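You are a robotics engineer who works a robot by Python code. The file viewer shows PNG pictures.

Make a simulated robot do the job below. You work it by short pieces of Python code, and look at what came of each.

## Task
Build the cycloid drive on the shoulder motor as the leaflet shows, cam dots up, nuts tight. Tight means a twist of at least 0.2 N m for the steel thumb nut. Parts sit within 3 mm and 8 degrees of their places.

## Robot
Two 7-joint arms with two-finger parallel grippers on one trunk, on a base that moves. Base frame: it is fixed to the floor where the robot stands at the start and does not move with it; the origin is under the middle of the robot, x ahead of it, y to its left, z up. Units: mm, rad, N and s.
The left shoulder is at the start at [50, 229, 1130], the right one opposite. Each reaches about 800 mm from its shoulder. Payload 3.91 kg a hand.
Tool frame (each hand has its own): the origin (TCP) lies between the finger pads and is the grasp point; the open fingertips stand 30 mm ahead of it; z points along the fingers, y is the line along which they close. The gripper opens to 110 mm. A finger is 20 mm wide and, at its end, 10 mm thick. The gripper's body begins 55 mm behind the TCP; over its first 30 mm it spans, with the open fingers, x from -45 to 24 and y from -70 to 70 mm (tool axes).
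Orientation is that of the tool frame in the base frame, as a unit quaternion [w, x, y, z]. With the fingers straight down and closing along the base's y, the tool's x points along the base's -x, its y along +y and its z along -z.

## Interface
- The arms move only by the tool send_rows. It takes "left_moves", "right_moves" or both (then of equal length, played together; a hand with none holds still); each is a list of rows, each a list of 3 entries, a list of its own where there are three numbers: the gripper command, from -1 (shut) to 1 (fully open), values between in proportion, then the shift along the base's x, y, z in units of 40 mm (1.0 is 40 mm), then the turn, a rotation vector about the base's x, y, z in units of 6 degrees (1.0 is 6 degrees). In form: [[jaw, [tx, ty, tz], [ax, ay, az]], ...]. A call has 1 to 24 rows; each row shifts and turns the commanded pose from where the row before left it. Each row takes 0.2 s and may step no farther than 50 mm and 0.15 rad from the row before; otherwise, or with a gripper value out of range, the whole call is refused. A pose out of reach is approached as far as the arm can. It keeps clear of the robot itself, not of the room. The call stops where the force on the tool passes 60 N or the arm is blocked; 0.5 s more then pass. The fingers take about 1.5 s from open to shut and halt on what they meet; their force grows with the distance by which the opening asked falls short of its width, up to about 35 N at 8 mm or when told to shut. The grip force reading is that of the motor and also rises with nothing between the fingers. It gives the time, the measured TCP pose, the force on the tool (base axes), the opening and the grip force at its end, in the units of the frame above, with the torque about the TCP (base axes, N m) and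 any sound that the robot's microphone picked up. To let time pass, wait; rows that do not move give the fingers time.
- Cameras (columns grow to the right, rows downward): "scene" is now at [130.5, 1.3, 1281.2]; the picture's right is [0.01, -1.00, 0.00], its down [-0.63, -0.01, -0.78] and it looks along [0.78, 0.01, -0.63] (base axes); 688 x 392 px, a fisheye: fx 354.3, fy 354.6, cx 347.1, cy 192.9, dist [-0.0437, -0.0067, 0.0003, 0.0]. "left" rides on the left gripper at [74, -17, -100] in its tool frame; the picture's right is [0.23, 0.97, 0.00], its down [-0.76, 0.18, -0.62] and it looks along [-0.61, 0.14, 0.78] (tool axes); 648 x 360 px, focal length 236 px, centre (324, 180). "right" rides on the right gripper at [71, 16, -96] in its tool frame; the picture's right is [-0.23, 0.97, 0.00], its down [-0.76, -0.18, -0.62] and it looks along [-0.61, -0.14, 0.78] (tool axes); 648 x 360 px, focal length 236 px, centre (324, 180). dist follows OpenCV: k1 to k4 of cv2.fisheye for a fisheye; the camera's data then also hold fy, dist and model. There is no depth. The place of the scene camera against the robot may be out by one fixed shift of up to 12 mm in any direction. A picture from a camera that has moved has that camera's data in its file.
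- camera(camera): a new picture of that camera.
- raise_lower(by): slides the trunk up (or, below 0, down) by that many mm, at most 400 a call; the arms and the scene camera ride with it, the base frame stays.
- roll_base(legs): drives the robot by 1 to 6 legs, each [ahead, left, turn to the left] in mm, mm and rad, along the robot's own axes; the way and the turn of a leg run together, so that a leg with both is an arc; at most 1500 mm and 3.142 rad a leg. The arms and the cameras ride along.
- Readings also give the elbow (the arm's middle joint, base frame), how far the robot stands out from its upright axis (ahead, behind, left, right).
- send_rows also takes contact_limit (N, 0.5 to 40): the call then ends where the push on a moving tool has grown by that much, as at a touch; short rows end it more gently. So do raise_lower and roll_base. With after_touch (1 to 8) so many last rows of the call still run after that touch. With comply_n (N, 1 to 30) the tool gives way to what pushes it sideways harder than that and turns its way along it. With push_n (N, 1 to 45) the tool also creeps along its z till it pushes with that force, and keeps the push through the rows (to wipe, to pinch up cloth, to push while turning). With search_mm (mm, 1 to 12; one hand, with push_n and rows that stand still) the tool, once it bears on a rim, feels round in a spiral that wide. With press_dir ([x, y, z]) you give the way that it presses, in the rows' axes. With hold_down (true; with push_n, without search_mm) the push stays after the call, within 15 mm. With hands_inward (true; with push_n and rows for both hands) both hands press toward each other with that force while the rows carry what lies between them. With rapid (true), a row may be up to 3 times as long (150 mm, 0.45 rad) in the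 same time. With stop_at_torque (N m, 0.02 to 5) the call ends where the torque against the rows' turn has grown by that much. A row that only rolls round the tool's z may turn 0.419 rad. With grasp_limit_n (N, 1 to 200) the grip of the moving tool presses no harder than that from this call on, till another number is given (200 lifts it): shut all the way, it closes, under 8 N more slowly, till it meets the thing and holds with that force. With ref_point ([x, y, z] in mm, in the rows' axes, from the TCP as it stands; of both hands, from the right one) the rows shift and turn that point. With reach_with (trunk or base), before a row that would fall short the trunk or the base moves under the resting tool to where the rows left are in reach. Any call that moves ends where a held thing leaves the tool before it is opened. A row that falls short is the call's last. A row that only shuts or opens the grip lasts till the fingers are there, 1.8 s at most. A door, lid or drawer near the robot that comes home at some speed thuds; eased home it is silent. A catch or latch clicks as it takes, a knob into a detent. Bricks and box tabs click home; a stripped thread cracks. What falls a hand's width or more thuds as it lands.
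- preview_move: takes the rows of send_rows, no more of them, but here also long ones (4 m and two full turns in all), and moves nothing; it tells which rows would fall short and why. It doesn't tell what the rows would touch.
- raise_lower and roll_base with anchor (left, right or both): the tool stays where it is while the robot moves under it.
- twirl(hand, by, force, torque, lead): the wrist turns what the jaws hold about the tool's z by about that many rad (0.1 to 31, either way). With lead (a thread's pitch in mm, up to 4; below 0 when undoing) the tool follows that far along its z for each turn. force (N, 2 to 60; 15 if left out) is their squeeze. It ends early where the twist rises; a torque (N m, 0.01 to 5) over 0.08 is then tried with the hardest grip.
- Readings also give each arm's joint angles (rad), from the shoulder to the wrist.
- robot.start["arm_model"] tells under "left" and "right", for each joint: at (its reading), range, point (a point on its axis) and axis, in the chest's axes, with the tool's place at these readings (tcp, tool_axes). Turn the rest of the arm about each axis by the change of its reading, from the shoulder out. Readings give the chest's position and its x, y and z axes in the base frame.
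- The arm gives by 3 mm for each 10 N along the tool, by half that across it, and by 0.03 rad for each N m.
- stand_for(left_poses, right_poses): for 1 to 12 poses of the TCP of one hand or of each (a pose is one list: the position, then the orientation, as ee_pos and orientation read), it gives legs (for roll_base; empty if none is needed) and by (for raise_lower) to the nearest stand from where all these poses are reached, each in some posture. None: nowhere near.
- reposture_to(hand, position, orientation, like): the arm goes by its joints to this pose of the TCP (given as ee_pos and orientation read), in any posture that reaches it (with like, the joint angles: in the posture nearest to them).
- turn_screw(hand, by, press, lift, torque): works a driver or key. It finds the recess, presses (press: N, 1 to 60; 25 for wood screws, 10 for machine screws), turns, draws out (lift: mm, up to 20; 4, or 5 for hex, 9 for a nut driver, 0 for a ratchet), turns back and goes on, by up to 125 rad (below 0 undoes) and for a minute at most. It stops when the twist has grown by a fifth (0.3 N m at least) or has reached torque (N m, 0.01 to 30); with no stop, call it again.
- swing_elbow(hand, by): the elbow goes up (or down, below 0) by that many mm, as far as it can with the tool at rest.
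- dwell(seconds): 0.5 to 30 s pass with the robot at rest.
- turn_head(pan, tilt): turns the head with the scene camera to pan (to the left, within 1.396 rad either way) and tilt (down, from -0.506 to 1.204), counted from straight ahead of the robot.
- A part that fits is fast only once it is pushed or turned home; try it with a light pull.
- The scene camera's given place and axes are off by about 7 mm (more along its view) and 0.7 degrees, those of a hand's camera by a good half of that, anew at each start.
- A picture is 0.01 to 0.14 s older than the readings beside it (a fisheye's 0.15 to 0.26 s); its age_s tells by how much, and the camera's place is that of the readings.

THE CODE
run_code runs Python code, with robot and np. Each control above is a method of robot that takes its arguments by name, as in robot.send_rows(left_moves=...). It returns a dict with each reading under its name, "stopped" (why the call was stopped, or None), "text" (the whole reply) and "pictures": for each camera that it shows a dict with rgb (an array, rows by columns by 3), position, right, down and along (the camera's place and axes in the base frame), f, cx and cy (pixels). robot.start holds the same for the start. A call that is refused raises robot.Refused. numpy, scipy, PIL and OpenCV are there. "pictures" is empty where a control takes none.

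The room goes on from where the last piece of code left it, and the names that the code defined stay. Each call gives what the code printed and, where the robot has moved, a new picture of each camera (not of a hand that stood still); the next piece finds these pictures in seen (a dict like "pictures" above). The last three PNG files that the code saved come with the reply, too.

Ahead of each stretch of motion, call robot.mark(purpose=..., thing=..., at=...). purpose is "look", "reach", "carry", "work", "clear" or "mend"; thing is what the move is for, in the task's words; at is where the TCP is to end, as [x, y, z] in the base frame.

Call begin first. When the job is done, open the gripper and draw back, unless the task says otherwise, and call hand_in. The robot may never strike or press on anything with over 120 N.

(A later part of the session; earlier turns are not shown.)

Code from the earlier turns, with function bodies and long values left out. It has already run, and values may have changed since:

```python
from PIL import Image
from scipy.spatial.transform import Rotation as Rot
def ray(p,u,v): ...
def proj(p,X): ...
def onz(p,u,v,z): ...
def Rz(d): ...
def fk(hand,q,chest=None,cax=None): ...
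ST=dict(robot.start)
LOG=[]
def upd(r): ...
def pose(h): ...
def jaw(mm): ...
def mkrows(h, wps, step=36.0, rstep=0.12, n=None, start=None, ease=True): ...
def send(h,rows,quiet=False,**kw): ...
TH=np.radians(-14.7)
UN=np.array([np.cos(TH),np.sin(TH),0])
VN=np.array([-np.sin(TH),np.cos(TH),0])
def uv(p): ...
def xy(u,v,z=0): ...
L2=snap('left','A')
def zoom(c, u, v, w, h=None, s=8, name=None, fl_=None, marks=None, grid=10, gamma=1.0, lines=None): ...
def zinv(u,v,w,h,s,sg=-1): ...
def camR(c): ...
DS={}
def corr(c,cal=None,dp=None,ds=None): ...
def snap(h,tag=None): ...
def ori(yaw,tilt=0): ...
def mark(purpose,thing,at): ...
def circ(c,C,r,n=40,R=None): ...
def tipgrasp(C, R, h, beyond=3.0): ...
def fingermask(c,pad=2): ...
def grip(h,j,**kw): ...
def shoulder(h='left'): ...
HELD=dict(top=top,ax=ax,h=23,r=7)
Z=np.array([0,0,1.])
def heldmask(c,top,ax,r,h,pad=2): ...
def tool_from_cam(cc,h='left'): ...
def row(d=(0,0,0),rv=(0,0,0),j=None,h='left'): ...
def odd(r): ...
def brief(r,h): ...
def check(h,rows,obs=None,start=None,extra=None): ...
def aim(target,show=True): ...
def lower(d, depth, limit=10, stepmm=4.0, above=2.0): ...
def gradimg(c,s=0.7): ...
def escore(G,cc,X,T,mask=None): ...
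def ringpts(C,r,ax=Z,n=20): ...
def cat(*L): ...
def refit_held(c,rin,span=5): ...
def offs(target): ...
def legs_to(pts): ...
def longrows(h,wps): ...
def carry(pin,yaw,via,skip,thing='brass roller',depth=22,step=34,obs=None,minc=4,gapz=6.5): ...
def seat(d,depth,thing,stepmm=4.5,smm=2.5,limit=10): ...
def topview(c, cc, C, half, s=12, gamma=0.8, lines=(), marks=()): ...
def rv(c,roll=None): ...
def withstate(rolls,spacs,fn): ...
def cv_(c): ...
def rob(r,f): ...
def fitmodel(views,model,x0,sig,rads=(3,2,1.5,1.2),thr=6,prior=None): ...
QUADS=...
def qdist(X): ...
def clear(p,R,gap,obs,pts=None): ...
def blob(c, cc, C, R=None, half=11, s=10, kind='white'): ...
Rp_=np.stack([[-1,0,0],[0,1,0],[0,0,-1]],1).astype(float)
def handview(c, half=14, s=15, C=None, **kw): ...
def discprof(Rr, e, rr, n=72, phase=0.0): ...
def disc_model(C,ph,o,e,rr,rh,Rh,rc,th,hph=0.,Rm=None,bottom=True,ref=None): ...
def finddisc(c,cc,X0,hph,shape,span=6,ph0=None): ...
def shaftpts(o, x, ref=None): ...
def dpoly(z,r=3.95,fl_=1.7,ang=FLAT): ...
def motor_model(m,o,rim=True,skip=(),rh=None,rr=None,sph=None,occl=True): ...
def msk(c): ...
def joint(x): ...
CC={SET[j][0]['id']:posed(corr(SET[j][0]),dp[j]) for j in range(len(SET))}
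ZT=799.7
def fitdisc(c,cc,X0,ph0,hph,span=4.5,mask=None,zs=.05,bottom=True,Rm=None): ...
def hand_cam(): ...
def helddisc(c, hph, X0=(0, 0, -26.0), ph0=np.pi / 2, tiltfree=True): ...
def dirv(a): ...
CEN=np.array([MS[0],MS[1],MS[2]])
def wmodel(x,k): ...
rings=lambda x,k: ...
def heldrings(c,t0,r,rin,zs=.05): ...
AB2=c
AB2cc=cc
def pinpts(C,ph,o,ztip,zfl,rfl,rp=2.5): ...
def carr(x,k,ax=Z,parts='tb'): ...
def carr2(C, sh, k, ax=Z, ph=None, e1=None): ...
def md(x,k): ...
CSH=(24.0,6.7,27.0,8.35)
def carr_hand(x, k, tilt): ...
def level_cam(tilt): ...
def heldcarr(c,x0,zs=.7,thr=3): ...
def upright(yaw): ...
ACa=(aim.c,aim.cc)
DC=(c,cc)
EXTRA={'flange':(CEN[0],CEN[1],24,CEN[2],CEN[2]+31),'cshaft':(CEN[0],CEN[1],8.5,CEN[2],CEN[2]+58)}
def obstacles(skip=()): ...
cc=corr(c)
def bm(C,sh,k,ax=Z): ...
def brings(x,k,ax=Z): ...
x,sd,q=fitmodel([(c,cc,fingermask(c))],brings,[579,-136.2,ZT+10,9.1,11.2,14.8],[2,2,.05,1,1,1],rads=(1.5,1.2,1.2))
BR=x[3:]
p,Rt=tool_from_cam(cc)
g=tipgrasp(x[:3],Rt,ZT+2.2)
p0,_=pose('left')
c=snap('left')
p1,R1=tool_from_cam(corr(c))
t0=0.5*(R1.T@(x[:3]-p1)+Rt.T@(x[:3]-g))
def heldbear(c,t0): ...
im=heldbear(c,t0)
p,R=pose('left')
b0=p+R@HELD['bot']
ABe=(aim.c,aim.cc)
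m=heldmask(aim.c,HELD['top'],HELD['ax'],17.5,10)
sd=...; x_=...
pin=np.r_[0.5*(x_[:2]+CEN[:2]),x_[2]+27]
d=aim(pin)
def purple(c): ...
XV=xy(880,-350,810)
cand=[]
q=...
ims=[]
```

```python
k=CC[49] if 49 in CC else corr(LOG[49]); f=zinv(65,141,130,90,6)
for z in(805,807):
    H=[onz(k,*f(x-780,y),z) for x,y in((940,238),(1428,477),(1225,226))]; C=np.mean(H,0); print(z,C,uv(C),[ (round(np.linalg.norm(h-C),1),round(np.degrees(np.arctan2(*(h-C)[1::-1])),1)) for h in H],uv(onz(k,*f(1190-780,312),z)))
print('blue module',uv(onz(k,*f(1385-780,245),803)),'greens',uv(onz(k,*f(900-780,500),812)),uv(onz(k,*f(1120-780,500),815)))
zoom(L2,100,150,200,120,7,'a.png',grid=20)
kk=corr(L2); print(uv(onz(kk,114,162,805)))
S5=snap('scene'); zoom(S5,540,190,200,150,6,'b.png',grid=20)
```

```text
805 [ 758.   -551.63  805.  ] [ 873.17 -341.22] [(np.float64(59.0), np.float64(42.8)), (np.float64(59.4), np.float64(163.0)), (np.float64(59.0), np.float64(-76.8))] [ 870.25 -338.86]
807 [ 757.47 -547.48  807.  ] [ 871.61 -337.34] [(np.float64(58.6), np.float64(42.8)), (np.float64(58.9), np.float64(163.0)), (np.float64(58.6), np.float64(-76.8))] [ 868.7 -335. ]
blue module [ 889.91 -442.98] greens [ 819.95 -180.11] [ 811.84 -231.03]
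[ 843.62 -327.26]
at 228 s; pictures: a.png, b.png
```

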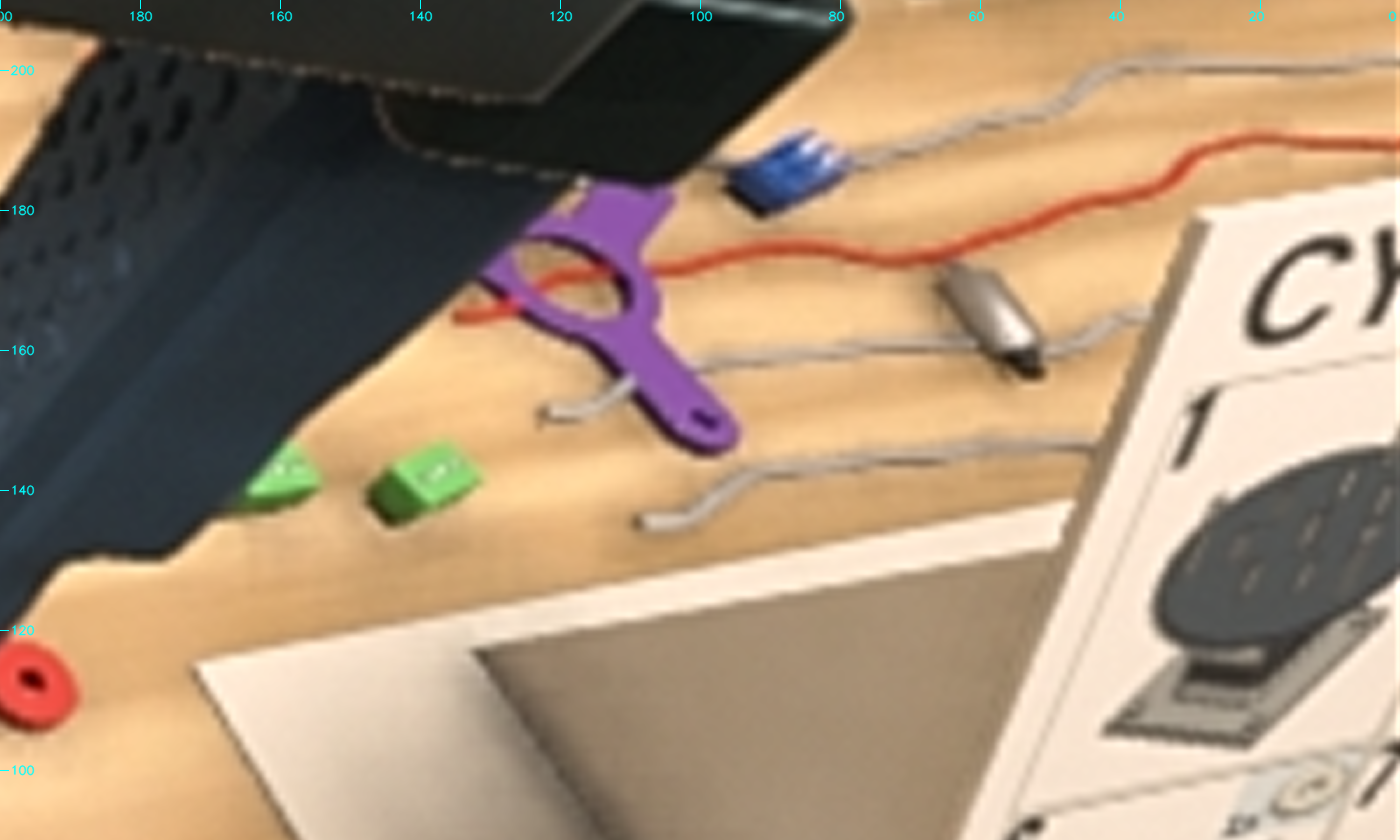

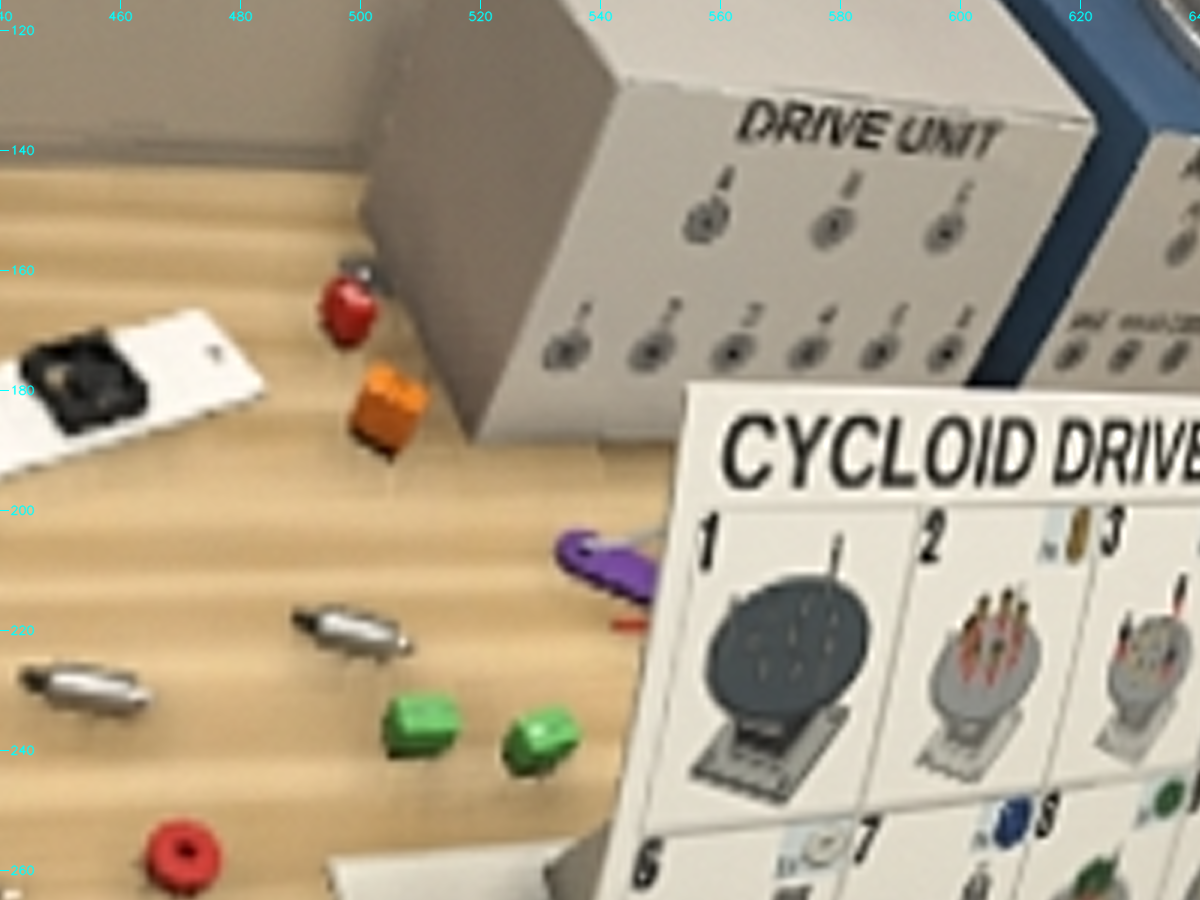

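```python
EXTRA['bearing']=(CEN[0],CEN[1],17.5,CEN[2],CEN[2]+41)
S5c=corr(S5); f=zinv(540,190,200,150,6,1); o_,d_=ray(S5c,*f(622,80)); t_=(958-uv(o_)[0])/uv(d_)[0]; print('box top',(o_+t_*d_)[2],uv(o_+t_*d_),'foot',uv(onz(S5c,*f(475,440),ZT)))
ZB=float((o_+t_*d_)[2])+5
QUADS['box']=(xy(956,-260,800),UN*160,Z*(ZB-800)); QUADS['boxf']=(xy(956,-260,800),-VN*480,Z*(ZB-800)); QUADS['boxt']=(xy(956,-260,ZB),-VN*480,UN*160)
QUADS['prop']=(xy(778,-180,801),-VN*320,xy(-110,0,150))
def armclear(q=None):
    q=ST['left_joint angles'] if q is None else q
    t,Rt,pts,ax=fk('left',q,np.array(ST['chest position']),ST['chest axes']); out={}
    for nm,a,b,r_ in(('upper',pts[1],pts[3],55),('fore',pts[3],pts[5],45),('elbow',pts[3]-ax[3]*25,pts[3]+ax[3]*25,55),('wrist',pts[5]-ax[5]*25,pts[5]+ax[5]*25,50)):
        d_,k_=qdist(a+(b-a)*np.linspace(0,1,20)[:,None]); out[nm]=(round(d_-r_),k_)
    return out
p,R=pose('left'); W=xy(875,-10,985)
mark('clear','bearing',p+Z*45); grip('left',jaw(42),quiet=True)
c=snap('left'); zoom(c,320,145,110,90,5,'a.png',gamma=.7,grid=0)
rows=mkrows('left',[(p+[0,0,45],R,None),(W,ori(-17),jaw(62))]); 
if check('left',rows)>1:
    mark('reach','purple cover',[750,-549,832]); send('left',rows)
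    r=upd(robot.raise_lower(by=float(ST['trunk travel left (down, up)'][1])-3)); brief(r,'left')
    legs=legs_to([(297,47,-40),(300,-90,-55)])
    r=upd(robot.roll_base(legs=legs,anchor='left')); brief(r,'left'); STAND=4
    print(uv(ST['robot x, y, heading']),np.degrees(ST['robot x, y, heading'][2]-TH),uv(shoulder()),shoulder(),ST['left_joint angles'],armclear())
```

```text
box top 994.2763268026245 [ 958.   -255.77] foot [ 971.88 -266.56]
rows 9 min clearance (4.3, 'bearing') at row 0.0 wrist dist 366 580
t=230.9 pos=[ 843.6 -229.8  983.5] ypr=[-17.25   0.32  -0.16] gap=62.1 grip=0.0 F=[-0.3, 0.2, -0.6] T=[-0.01, -0.02, -0.03] elbow=[761.9, 57.9, 1178.2] j7=-2.08 []
t=232.2 pos=[ 845.3 -229.5 1037. ] ypr=[-17.25   0.08  -0.24] gap=62.1 grip=0.1 F=[0.8, 0.3, -0.1] T=[0.0, 0.02, -0.04] elbow=[762.4, 57.9, 1231.1] j7=-2.082 []
t=237.7 pos=[ 843.1 -230.7 1039.4] ypr=[-17.25  -0.03  -0.23] gap=62.1 grip=0.1 F=[0.7, -0.4, -0.1] T=[0.01, -0.02, -0.03] elbow=[821.1, 70.8, 1234.2] j7=-1.878 ['stops so far: 1', "stopped in leg 2: the robot was blocked (the scanner: something stands in the base's way); the commanded pose is now the measured one"]
[298.03  35.18] -41.33527236379451 [486.51 177.52] [ 515.64   48.25 1279.6 ] [1.223, 1.089, -1.281, 1.698, -1.73, 1.566, -1.878] {'upper': (306, 'leaflet2'), 'fore': (202, 'leaflet'), 'elbow': (297, 'leaflet2'), 'wrist': (180, 'leaflet')}
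at 238 s; pictures: scene, right, left, a.png
```

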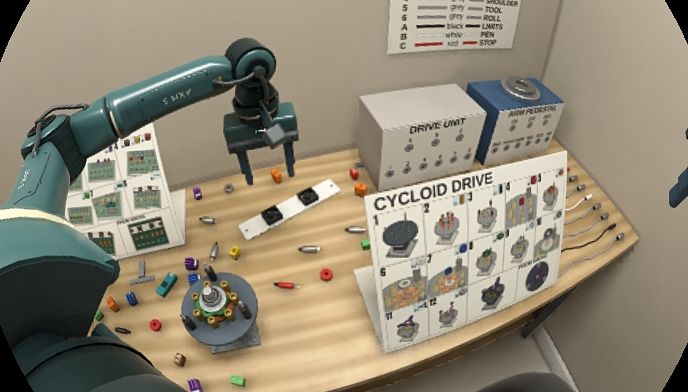

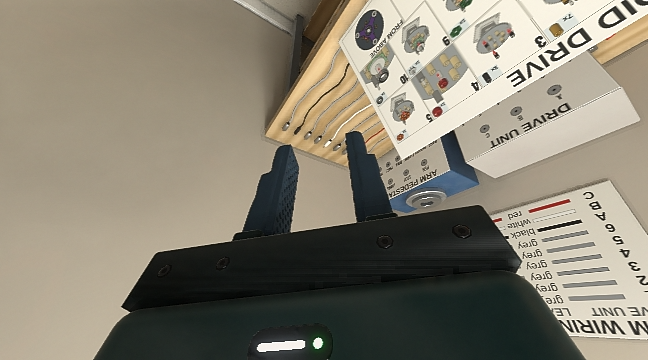

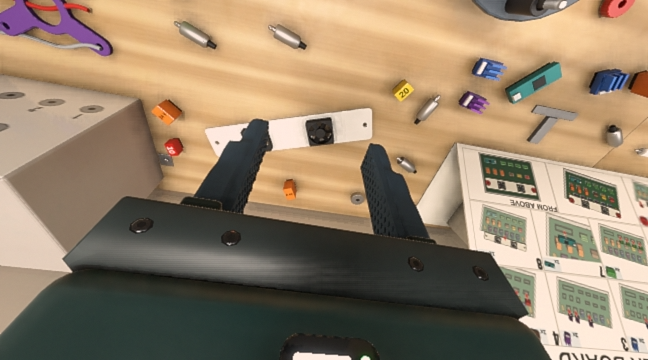

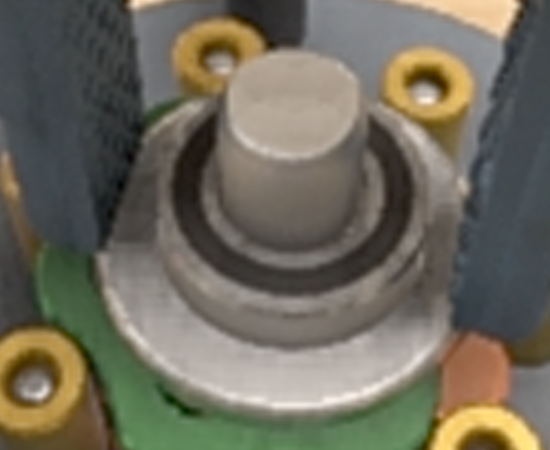

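```python
mark('look','floor beside the base',pose('left')[0])
r=upd(robot.turn_head(pan=-0.7,tilt=1.2)); print(odd(r),ST['stands out'])
Sf=snap('scene'); k=corr(Sf); x,y,th=ST['robot x, y, heading']
zoom(Sf,344,196,688,392,2.2,'a.png',grid=0,gamma=.7,lines=[circ(k,[x,y,0],295,60),(circ(k,xy(300,-90,0),295,60),(255,255,0))])
```

```text
['stops so far: 1'] [518.0, 295.0, 561.0, 541.0]
at 239 s; pictures: scene, a.png
```

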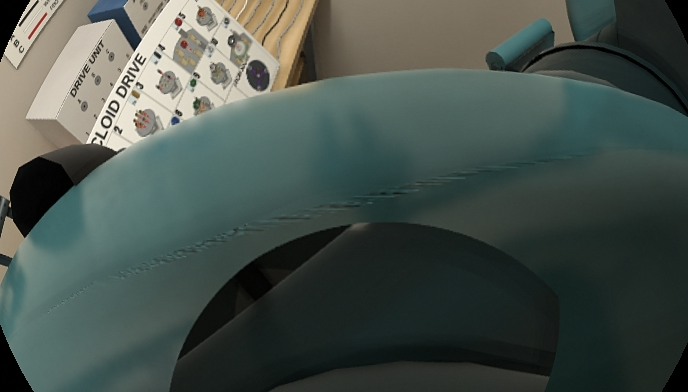

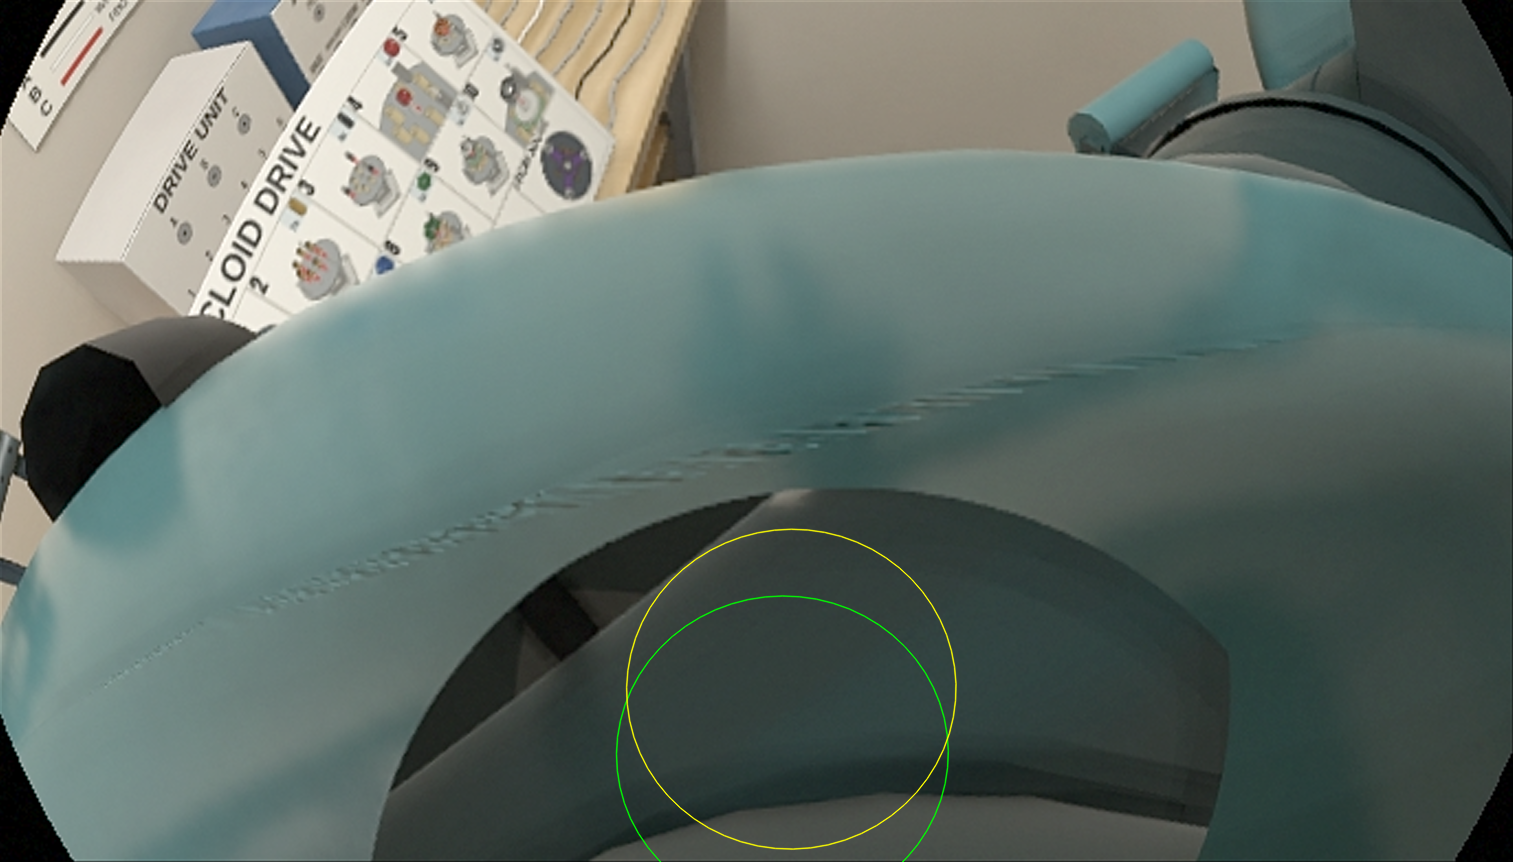

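```python
r=upd(robot.turn_head(pan=0.45,tilt=0.8))
r=upd(robot.dwell(seconds=2.0)); print(odd(r))
mark('reach','purple cover',[750,-549,832])
legs=legs_to([(297,-85,-52)]); print(legs)
r=upd(robot.roll_base(legs=legs,anchor='left')); brief(r,'left')
print(uv(ST['robot x, y, heading']),np.degrees(ST['robot x, y, heading'][2]-TH),uv(shoulder()),shoulder(),ST['left_joint angles'],armclear())
```

```text
['stops so far: 1']
[[86.83573165409099, -83.33825604218863, -0.18613461108021778]]
t=245.2 pos=[ 843.5 -228.7 1039.1] ypr=[-17.25  -0.03  -0.23] gap=62.1 grip=0.0 F=[-0.6, 0.2, -0.1] T=[0.0, -0.01, -0.03] elbow=[822.1, 73.1, 1231.7] j7=-1.88 ['the trunk leant on something, up to 40 N', 'stops so far: 2', 'stopped in leg 1: the robot was blocked (no touch is felt); the commanded pose is now the measured one']
[299.05  34.83] -41.73634282038609 [488.09 171.84] [ 515.72   42.36 1281.04] [1.215, 1.122, -1.278, 1.721, -1.724, 1.559, -1.88] {'upper': (308, 'leaflet2'), 'fore': (204, 'leaflet'), 'elbow': (299, 'leaflet2'), 'wrist': (183, 'leaflet')}
at 245 s; pictures: scene, right
```

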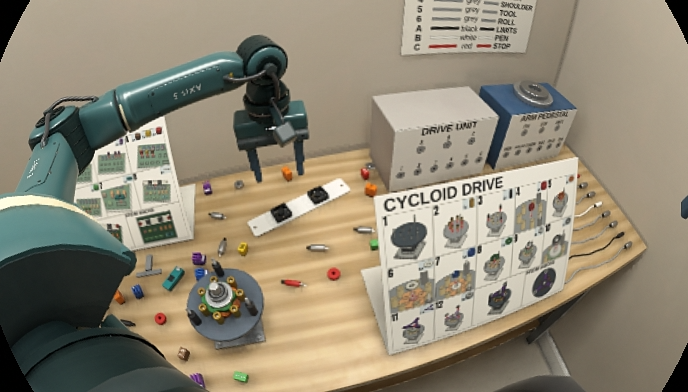

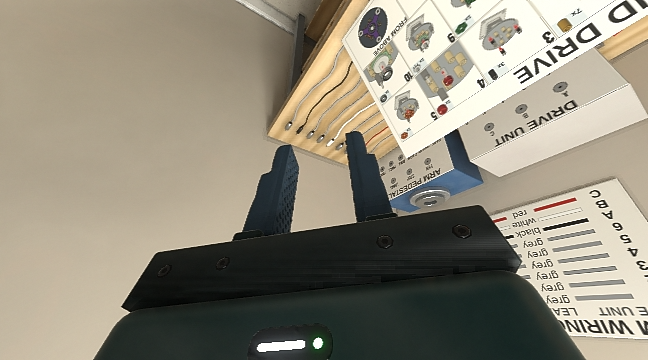

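```python
print(r['text'][-700:])
k=AB2cc; x,y,th=AB2['base']
def brel(a,l,z): return np.array([x,y,z])+Rz(np.degrees(th))@np.array([a,l,0])
lines=[circ(k,[x,y,0],295,60),(proj(k,[brel(0,0,0),brel(400,0,0)]),(255,0,0)),(proj(k,[brel(0,0,0),brel(0,400,0)]),(0,0,255))]
zoom(AB2,510,150,280,300,4,'a.png',grid=20,gamma=.6,lines=lines)
Sg=snap('scene'); zoom(Sg,520,330,330,124,4,'b.png',grid=20,gamma=.5)
```

```text
: [0.135, 0.491, 0.852, -0.126]
right_wrist_force: [-0.3, 0.7, -0.1]
right_torque: [0.01, -0.01, 0.01]
right_finger_gap: 34.4
right_grip_force: 0.0
right_joint angles: [1.883, 0.99, -1.332, 2.14, -1.527, 1.85, -1.957]
right_elbow: [25.6, -493.5, 1344.3]
the trunk leant on something, up to 40 N
trunk travel left (down, up): [-501.0, 2.0]
robot x, y, heading: [298.1, -42.2, -0.985]
stands out: [511.0, 295.0, 566.0, 541.0]
chest position: [297.3, -42.7, 1281.0]
chest axes: [[0.5533, -0.833, 0.0004], [0.833, 0.5533, 0.0001], [-0.0003, 0.0003, 1.0]]
head pan, tilt: [0.449, 0.801]
stops so far: 2
stopped in leg 1: the robot was blocked (no touch is felt); the commanded pose is now the measured one
at 245 s; pictures: a.png, b.png
```

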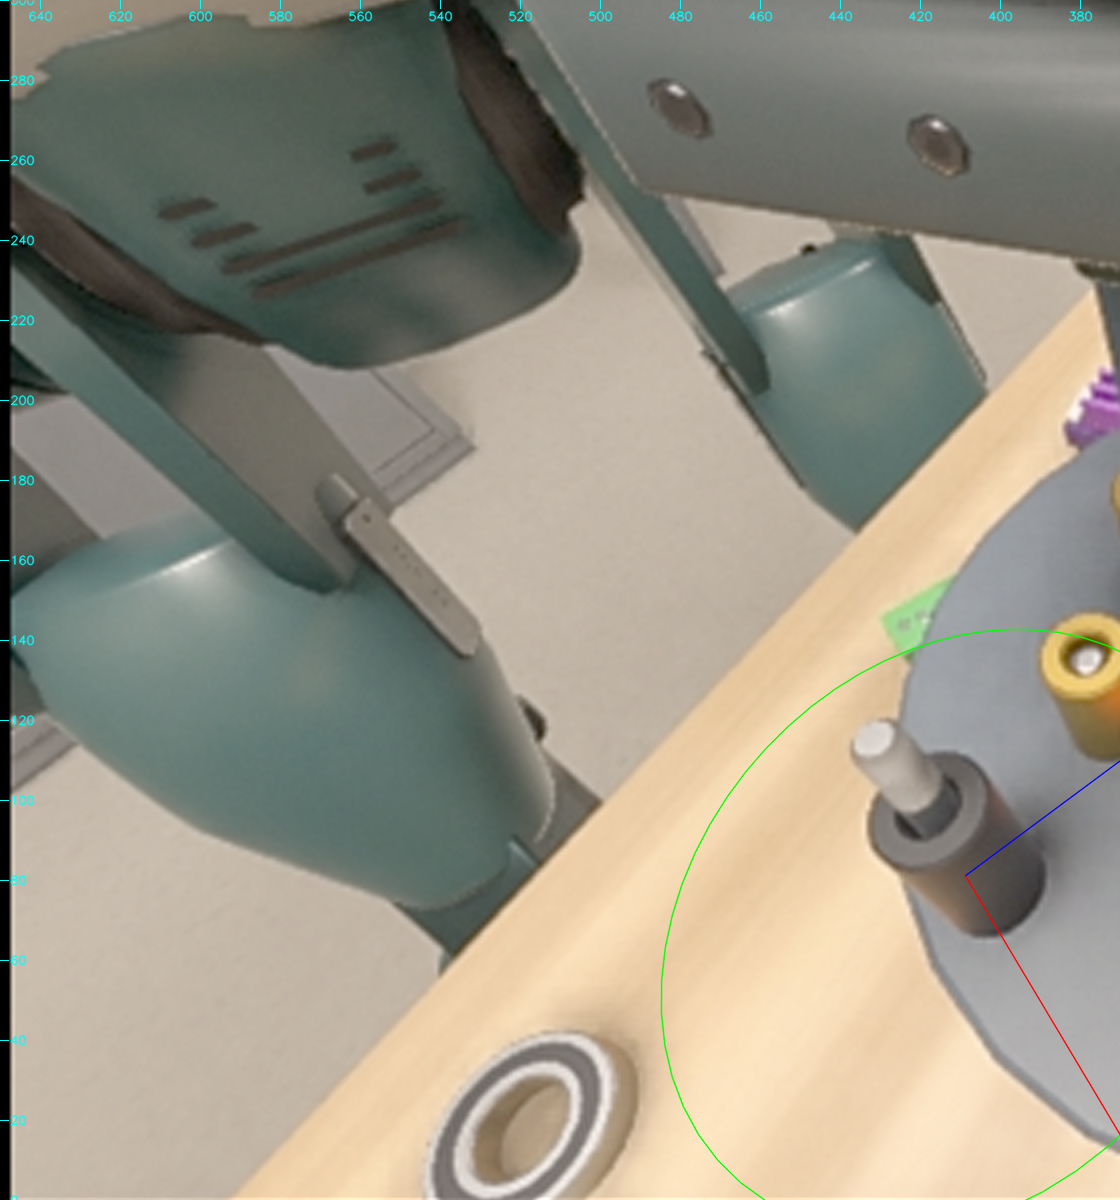

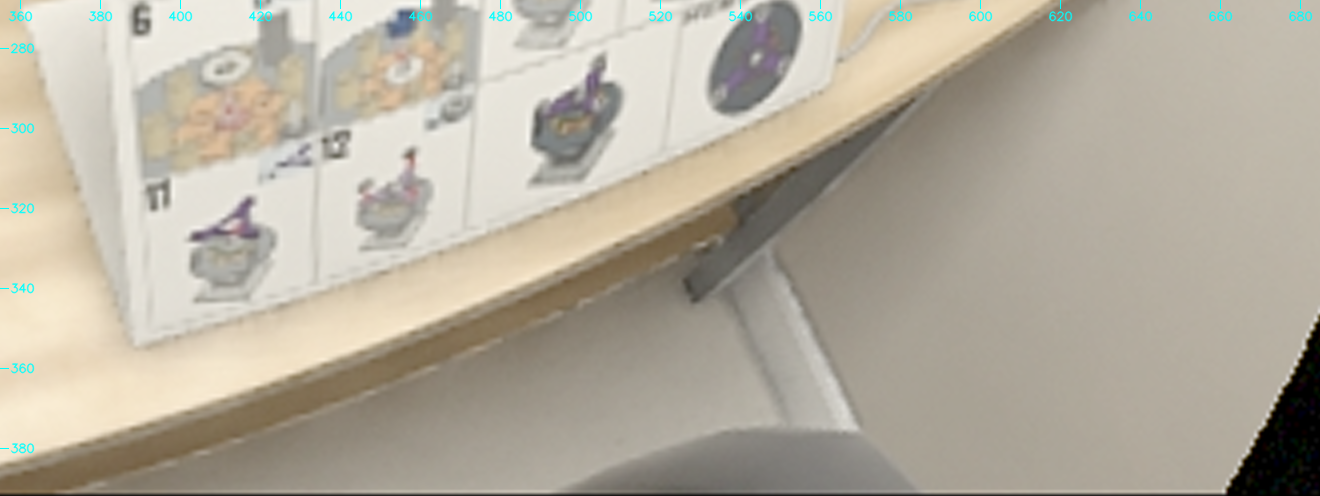

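```python
Rb=Rz(np.degrees(th)); ob=np.array([x,y,0])
def sym(pl,pr):
    (o,d1),(_,d2)=ray(k,*pl),ray(k,*pr); o=Rb.T@(o-ob); d1=Rb.T@d1; d2=Rb.T@d2; M=np.diag([1,-1,1.])
    t,res_,*_=np.linalg.lstsq(np.c_[d1,-M@d2],M@o-o,rcond=None); return o+t[0]*d1,np.sqrt(res_)
f=zinv(510,150,280,300,4)
print('link ends',sym(f(762,392),f(335,592)))
print('vent ends',sym(f(462,222),f(255,293)),sym(f(392,148),f(160,215)))
print('pod top',sym(f(800,280),f(130,545)))
print('grey thing on floor',[np.round(uv(onz(k,*f(*q_),0))) for q_ in((474,447),(10,790),(410,375))])
```

```text
link ends (array([ 43.18,  87.58, 707.  ]), array([0.26]))
vent ends (array([ 20.1 ,  32.2 , 818.42]), array([0.52])) (array([ 29.59,  31.3 , 854.53]), array([1.56]))
pod top (array([  5.76, 130.78, 729.08]), array([7.42]))
grey thing on floor [array([-717.,  364.]), array([-722., -193.]), array([-940.,  420.])]
at 245 s; pictures: none, as the robot has not moved
```

```python
import inspect
print({k:(v if not isinstance(v,dict) else '...') for k,v in ST.items() if k not in('text','pictures')})
print(ST.get('text'))
print(QUADS); print(EXTRA)
cs=snap('scene'); cl=snap('left'); cr=snap('right')
Image.fromarray(cs['rgb']).resize((1376,784),Image.LANCZOS).save('a.png')
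Image.fromarray(cl['rgb']).resize((1296,720),Image.LANCZOS).save('b.png')
Image.fromarray(cr['rgb']).resize((1296,720),Image.LANCZOS).save('c.png')
```

```text
{'stopped': 'stopped in leg 1: the robot was blocked (no touch is felt); the commanded pose is now the measured one', 'time_s': 245.2, 'left_ee_pos': [843.5, -228.7, 1039.1], 'left_orientation': [0.0, 0.15, 0.989, -0.002], 'left_wrist_force': [-0.6, 0.2, -0.1], 'left_torque': [0.0, -0.01, -0.03], 'left_finger_gap': 62.1, 'left_grip_force': 0.0, 'left_joint angles': [1.215, 1.122, -1.278, 1.721, -1.724, 1.559, -1.88], 'left_elbow': [822.1, 73.1, 1231.7], 'right_ee_pos': [322.1, -508.5, 1266.5], 'right_orientation': [0.135, 0.491, 0.852, -0.126], 'right_wrist_force': [-0.3, 0.7, -0.1], 'right_torque': [0.01, -0.01, 0.01], 'right_finger_gap': 34.4, 'right_grip_force': 0.0, 'right_joint angles': [1.883, 0.99, -1.332, 2.14, -1.527, 1.85, -1.957], 'right_elbow': [25.6, -493.5, 1344.3], 'trunk travel left (down, up)': [-501.0, 2.0], 'robot x, y, heading': [298.1, -42.2, -0.985], 'stands out': [511.0, 295.0, 566.0, 541.0], 'chest position': [297.3, -42.7, 1281.0], 'chest axes': [[0.5533, -0.833, 0.0004], [0.833, 0.5533, 0.0001], [-0.0003, 0.0003, 1.0]], 'head pan, tilt': [0.449, 0.801], 'arm_model': '...', "right joints allow a turn about the tool's z of": [4.887, -1.047], "left joints allow a turn about the tool's z of": [0.873, -5.236], 'left_mean force': [0.02, 0.05, 0.19], 'right_mean force': [0.05, 0.07, -0.03], 'stopped in row 5 (left hand)': "the force on the tool changed by as much as was asked; the commanded pose now lies on the row's line, as far along as the tool got", 'the left tool went since the first touch': [-1.9, 0.4, -51.1], 'stopped in row 2 (left hand)': 'it sank and bears again, or is held from two sides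; the commanded pose is now the measured one', 'left hand out of reach, approached as far as the arm can': 'row 4 (row 4: joint 4 at its end (1 is at the shoulder); short by 5.0 mm and 0.017 rad)', 'stopped in row 3 (left hand)': "the force on the tool changed by as much as was asked; the commanded pose now lies on the row's line, as far along as the tool got", 'stopped in row 6 (left hand)': "the force on the tool changed by as much as was asked; the commanded pose now lies on the row's line, as far along as the tool got", 'stops so far': 2, 'stopped in leg 2': "the robot was blocked (the scanner: something stands in the base's way); the commanded pose is now the measured one", 'the trunk leant on something, up to 40 N': '', 'stopped in leg 1': 'the robot was blocked (no touch is felt); the commanded pose is now the measured one'}
time_s: 245.2
left_ee_pos: [843.5, -228.7, 1039.1]
left_orientation: [0.0, 0.15, 0.989, -0.002]
left_wrist_force: [-0.6, 0.2, -0.1]
left_torque: [0.0, -0.01, -0.03]
left_finger_gap: 62.1
left_grip_force: 0.0
left_joint angles: [1.215, 1.122, -1.278, 1.721, -1.724, 1.559, -1.88]
left_elbow: [822.1, 73.1, 1231.7]
right_ee_pos: [322.1, -508.5, 1266.5]
right_orientation: [0.135, 0.491, 0.852, -0.126]
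right_wrist_force: [-0.3, 0.7, -0.1]
right_torque: [0.01, -0.01, 0.01]
right_finger_gap: 34.4
right_grip_force: 0.0
right_joint angles: [1.883, 0.99, -1.332, 2.14, -1.527, 1.85, -1.957]
right_elbow: [25.6, -493.5, 1344.3]
the trunk leant on something, up to 40 N
trunk travel left (down, up): [-501.0, 2.0]
robot x, y, heading: [298.1, -42.2, -0.985]
stands out: [511.0, 295.0, 566.0, 541.0]
chest position: [297.3, -42.7, 1281.0]
chest axes: [[0.5533, -0.833, 0.0004], [0.833, 0.5533, 0.0001], [-0.0003, 0.0003, 1.0]]
head pan, tilt: [0.449, 0.801]
stops so far: 2
stopped in leg 1: the robot was blocked (no touch is felt); the commanded pose is now the measured one
{'leaflet': (array([ 530.52, -267.37,  801.  ]), array([-106.58, -406.25,   -0.  ]), array([143.16, -37.56, 263.  ])), 'leaflet2': (array([972.84, -23.64, 801.  ]), array([107.09, 408.19,   0.  ]), array([143.16, -37.56, 259.  ])), 'box': (array([ 858.73, -494.08,  800.  ]), array([154.76, -40.6 ,   0.  ]), array([  0.  ,   0.  , 199.28])), 'boxf': (array([ 858.73, -494.08,  800.  ]), array([-121.8 , -464.29,   -0.  ]), array([  0.  ,   0.  , 199.28])), 'prop': (array([ 706.86, -371.53,  801.  ]), array([ -81.2 , -309.53,   -0.  ]), array([-106.4 ,   27.91,  150.  ])), 'boxt': (array([ 858.73, -494.08,  999.28]), array([-121.8 , -464.29,   -0.  ]), array([154.76, -40.6 ,   0.  ]))}
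{'flange': (np.float64(726.9476868653228), np.float64(-49.55133523149902), 24, np.float64(890.9356982854371), np.float64(921.9356982854371)), 'cshaft': (np.float64(726.9476868653228), np.float64(-49.55133523149902), 8.5, np.float64(890.9356982854371), np.float64(948.9356982854371)), 'bearing': (np.float64(726.9476868653228), np.float64(-49.55133523149902), 17.5, np.float64(890.9356982854371), np.float64(931.9356982854371))}
at 245 s; pictures: a.png, b.png, c.png
```

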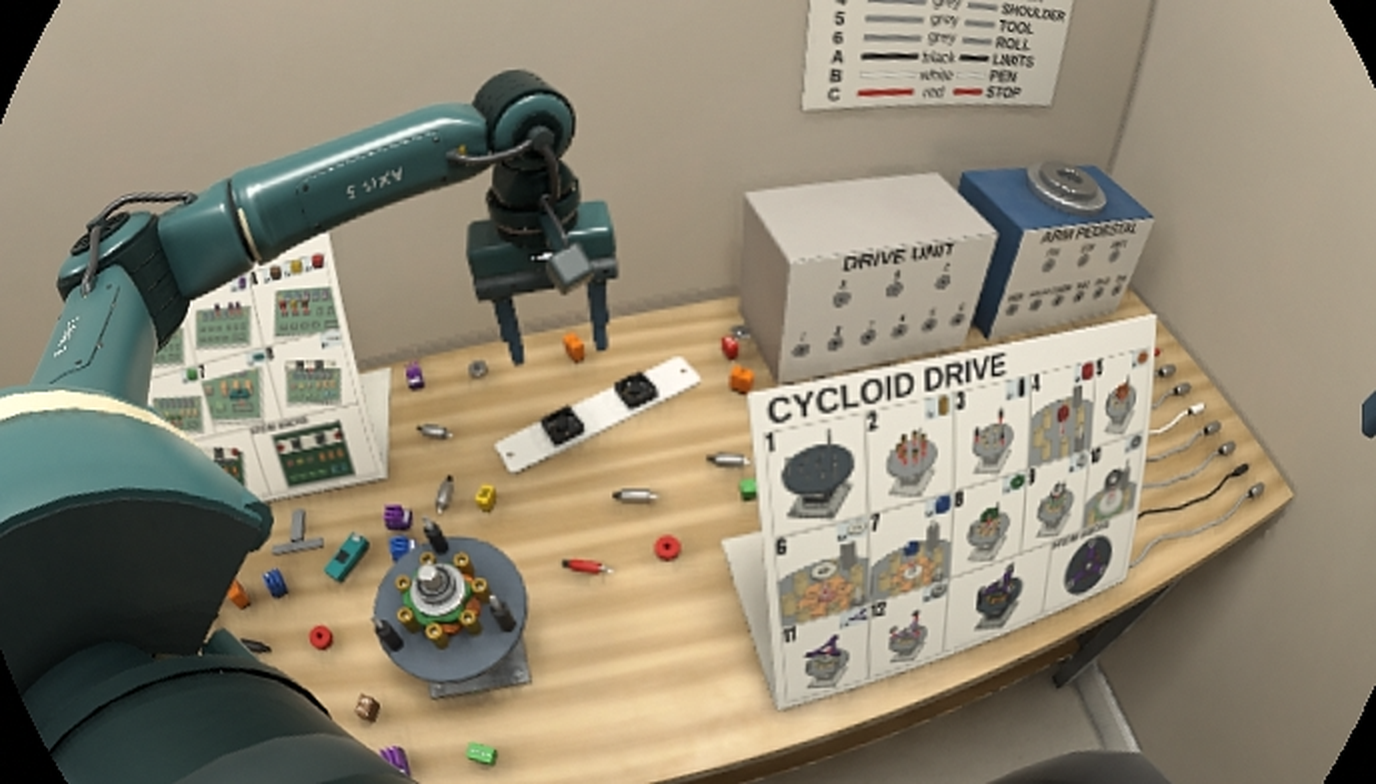

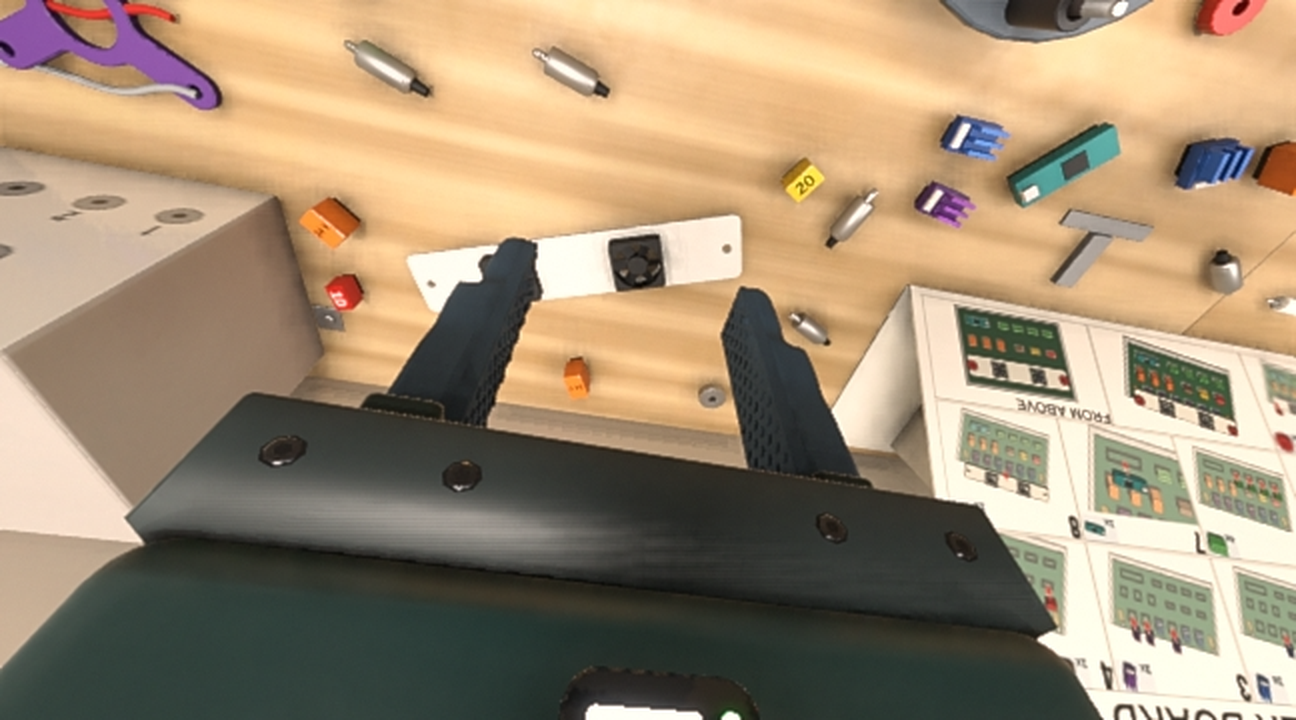

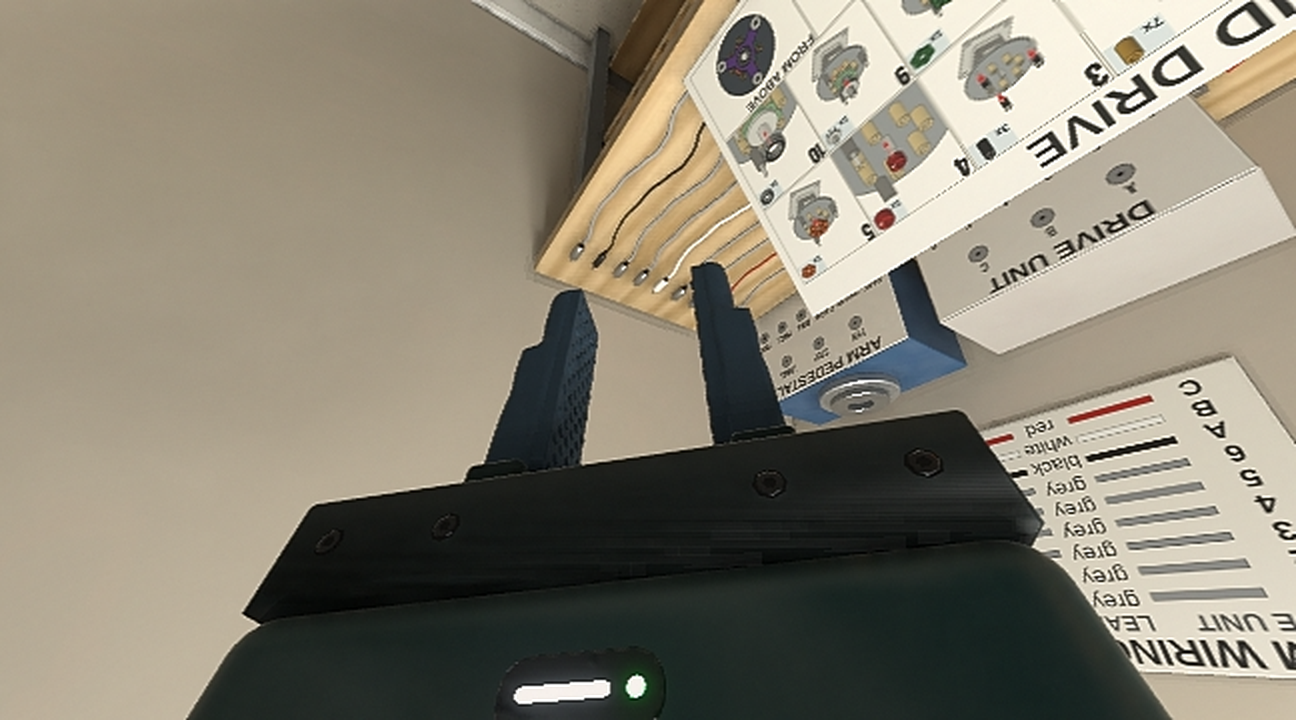

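```python
def quat(R): q=Rot.from_matrix(R).as_quat(); return [float(q[3]),float(q[0]),float(q[1]),float(q[2])]
def P7(p,R): return [float(x) for x in p]+quat(R)
def sf(name,poses):
    try: r=robot.stand_for(left_poses=poses)
    except Exception as e: print(name,'refused',e); return
    x,y,h=ST['robot x, y, heading']; legs=r.get('legs')
    if legs:
        for a,l,t in legs:
            if abs(t)<1e-6: dx,dy=a,l
            else: dx=(a*np.sin(t)-l*(1-np.cos(t)))/t; dy=(a*(1-np.cos(t))+l*np.sin(t))/t
            x+=dx*np.cos(h)-dy*np.sin(h); y+=dx*np.sin(h)+dy*np.cos(h); h+=t
    print(name,'|',r['text'].replace('\n','; ')[:300],'| base uv',np.round(uv([x,y,0])),'h',round(np.degrees(h-TH),1))
cov=P7([748,-548,832],ori(-17)); n3=P7([1079,-182,832],ori(-15))
sf('cover',[cov]); sf('nut3',[n3]); sf('cover+nut3',[cov,n3])
for y_ in(-15,-45,15,45): sf('nut3 yaw%d'%y_,[P7([1079,-182,832],ori(y_))])
for t_ in(5,10,15,20): sf('nut3 tilt%d'%t_,[P7(tipgrasp([1079,-182,805],ori(-15,t_),802,0),ori(-15,t_))])
print(robot.start['text'][:1500])
```

```text
cover | legs: [[150.0, -150.0, 0.0]]; by: -200.0 | base uv [ 311. -177.] h -41.7
nut3 | legs: [[0.0, 0.0, -0.524]]; by: -200.0 | base uv [299.  35.] h -71.8
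cover+nut3 | legs: [[75.0, -75.0, 0.0], [0.0, 0.0, -0.262]]; by: -200.0 | base uv [305. -71.] h -56.7
nut3 yaw-15 | legs: [[0.0, 0.0, -0.524]]; by: -200.0 | base uv [299.  35.] h -71.8
nut3 yaw-45 | legs: [[0.0, 0.0, -0.524]]; by: -200.0 | base uv [299.  35.] h -71.8
nut3 yaw15 | legs: [[0.0, 0.0, -0.524]]; by: -200.0 | base uv [299.  35.] h -71.8
nut3 yaw45 | legs: [[0.0, 0.0, -0.524]]; by: -200.0 | base uv [299.  35.] h -71.8
nut3 tilt5 | legs: [[0.0, 0.0, -0.524]]; by: -200.0 | base uv [299.  35.] h -71.8
nut3 tilt10 | legs: [[0.0, 0.0, -0.524]]; by: -200.0 | base uv [299.  35.] h -71.8
nut3 tilt15 | legs: [[0.0, 0.0, -0.524]]; by: -200.0 | base uv [299.  35.] h -71.8
nut3 tilt20 | legs: [[0.0, 0.0, -0.524]]; by: -200.0 | base uv [299.  35.] h -71.8
time_s: 0.0
left_ee_pos: [388.4, 149.6, 1161.6]
left_orientation: [0.0, 0.0, 1.0, 0.0]
left_wrist_force: [-0.5, 0.0, 0.3]
left_torque: [0.03, -0.01, -0.01]
left_finger_gap: 109.9
left_grip_force: 0.0
left_joint angles: [1.923, 0.658, -1.283, 1.792, -1.155, 1.979, -1.876]
left_elbow: [289.6, 403.7, 1226.0]
right_ee_pos: [373.4, -184.0, 1116.8]
right_orientation: [0.0, 0.0, 1.0, 0.0]
right_wrist_force: [0.5, 0.6, 0.4]
right_torque: [0.02, -0.02, 0.0]
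right_finger_gap: 109.9
right_grip_force: 0.2
right_joint angles: [1.719, 0.791, -1.143, 1.97, -1.241, 2.011, -1.864]
right_elbow: [280.2, -435.9, 1168.5]
trunk travel left (down, up): [-350.0, 153.0]
robot x, y, heading: [-4.1, 2.9, 0.004]
stands out: [434.0, 295.0, 470.0, 505.0]
chest position: [-0.9, -0.5, 1130.3]
chest axes: [[1.0, 0.0, 0.0], [0.0, 1.0, 0.0], [0.0, 0.0, 1.0]]
head pan, tilt: [0.012, 0.682]
at 245 s; pictures: scene
```

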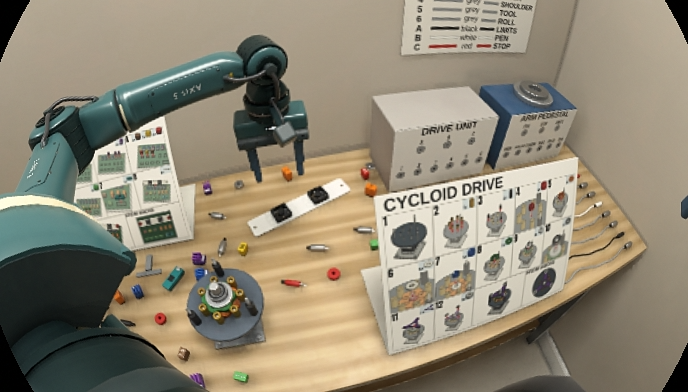

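```python
print(len(LOG), type(LOG), (LOG[0].keys() if isinstance(LOG,list) else list(LOG)[:3]))
seenk=set()
for i,c in enumerate(LOG):
    s=c.get('st') or c.get('ST') or {}
    try:
        b=s['robot x, y, heading']; k=(round(uv([b[0],b[1],0])[0]/5)*5,round(uv([b[0],b[1],0])[1]/10)*10,round(np.degrees(b[2]-TH)),round(s['chest position'][2]/10)*10)
    except Exception as e: k=None
    if k not in seenk: seenk.add(k); print(i,c.get('tag'),k)
cc=corr(cl)
for px in[(711,396),(560,417),(700,431),(820,444),(560,432),(700,447)]:
    X=onz(cc,px[0]/2,px[1]/2,ZT) if px!=(711,396) else onz(cc,px[0]/2,px[1]/2,808); print(px,X.round(1),np.round(uv(X)))
```

```text
103 <class 'list'> dict_keys(['position', 'right', 'down', 'along', 'f', 'cx', 'cy', 'age_s', 'rgb', 'hand', 'tag', 'tcp', 'R', 'gap', 'base', 'id', 'stand'])
0 leaflet None
(711, 396) [1077.9 -182.4  808. ] [1089.   97.]
(560, 417) [1105.2 -334.3  799.7] [1154.  -43.]
(700, 431) [1134.8 -192.2  799.7] [1146.  102.]
(820, 444) [1163.   -64.5  799.7] [1141.  233.]
(560, 432) [1127.1 -338.4  799.7] [1176.  -41.]
(700, 447) [1159.8 -192.2  799.7] [1171.  108.]
at 245 s; pictures: none, as the robot has not moved
```

```python
last=None
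for i,c in enumerate(LOG):
    b=c.get('base')
    try: k=(int(round(uv([b[0],b[1],0])[0])),int(round(uv([b[0],b[1],0])[1])),round(np.degrees(b[2]-TH)))
    except Exception as e: k=None
    z=round(c['position'][2]) if c['hand']=='scene' else None
    if k!=last or z: print(i,c['hand'],c['tag'],k,z)
    last=k
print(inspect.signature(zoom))
Image.fromarray(zoom(cl,320,205,240,70,5,gamma=0.8,grid=0)).save('a.png')
Image.fromarray(zoom(cs,270,175,240,110,5,gamma=0.9,grid=0)).save('b.png')
```

```text
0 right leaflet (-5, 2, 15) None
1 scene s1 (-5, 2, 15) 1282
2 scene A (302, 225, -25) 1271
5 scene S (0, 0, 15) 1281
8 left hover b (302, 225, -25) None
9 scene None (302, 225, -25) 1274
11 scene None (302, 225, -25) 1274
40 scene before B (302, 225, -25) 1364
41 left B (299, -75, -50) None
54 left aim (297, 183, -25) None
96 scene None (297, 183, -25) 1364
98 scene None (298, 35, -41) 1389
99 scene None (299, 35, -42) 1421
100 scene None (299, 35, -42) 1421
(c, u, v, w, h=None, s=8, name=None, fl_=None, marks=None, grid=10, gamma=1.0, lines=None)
at 245 s; pictures: a.png, b.png
```

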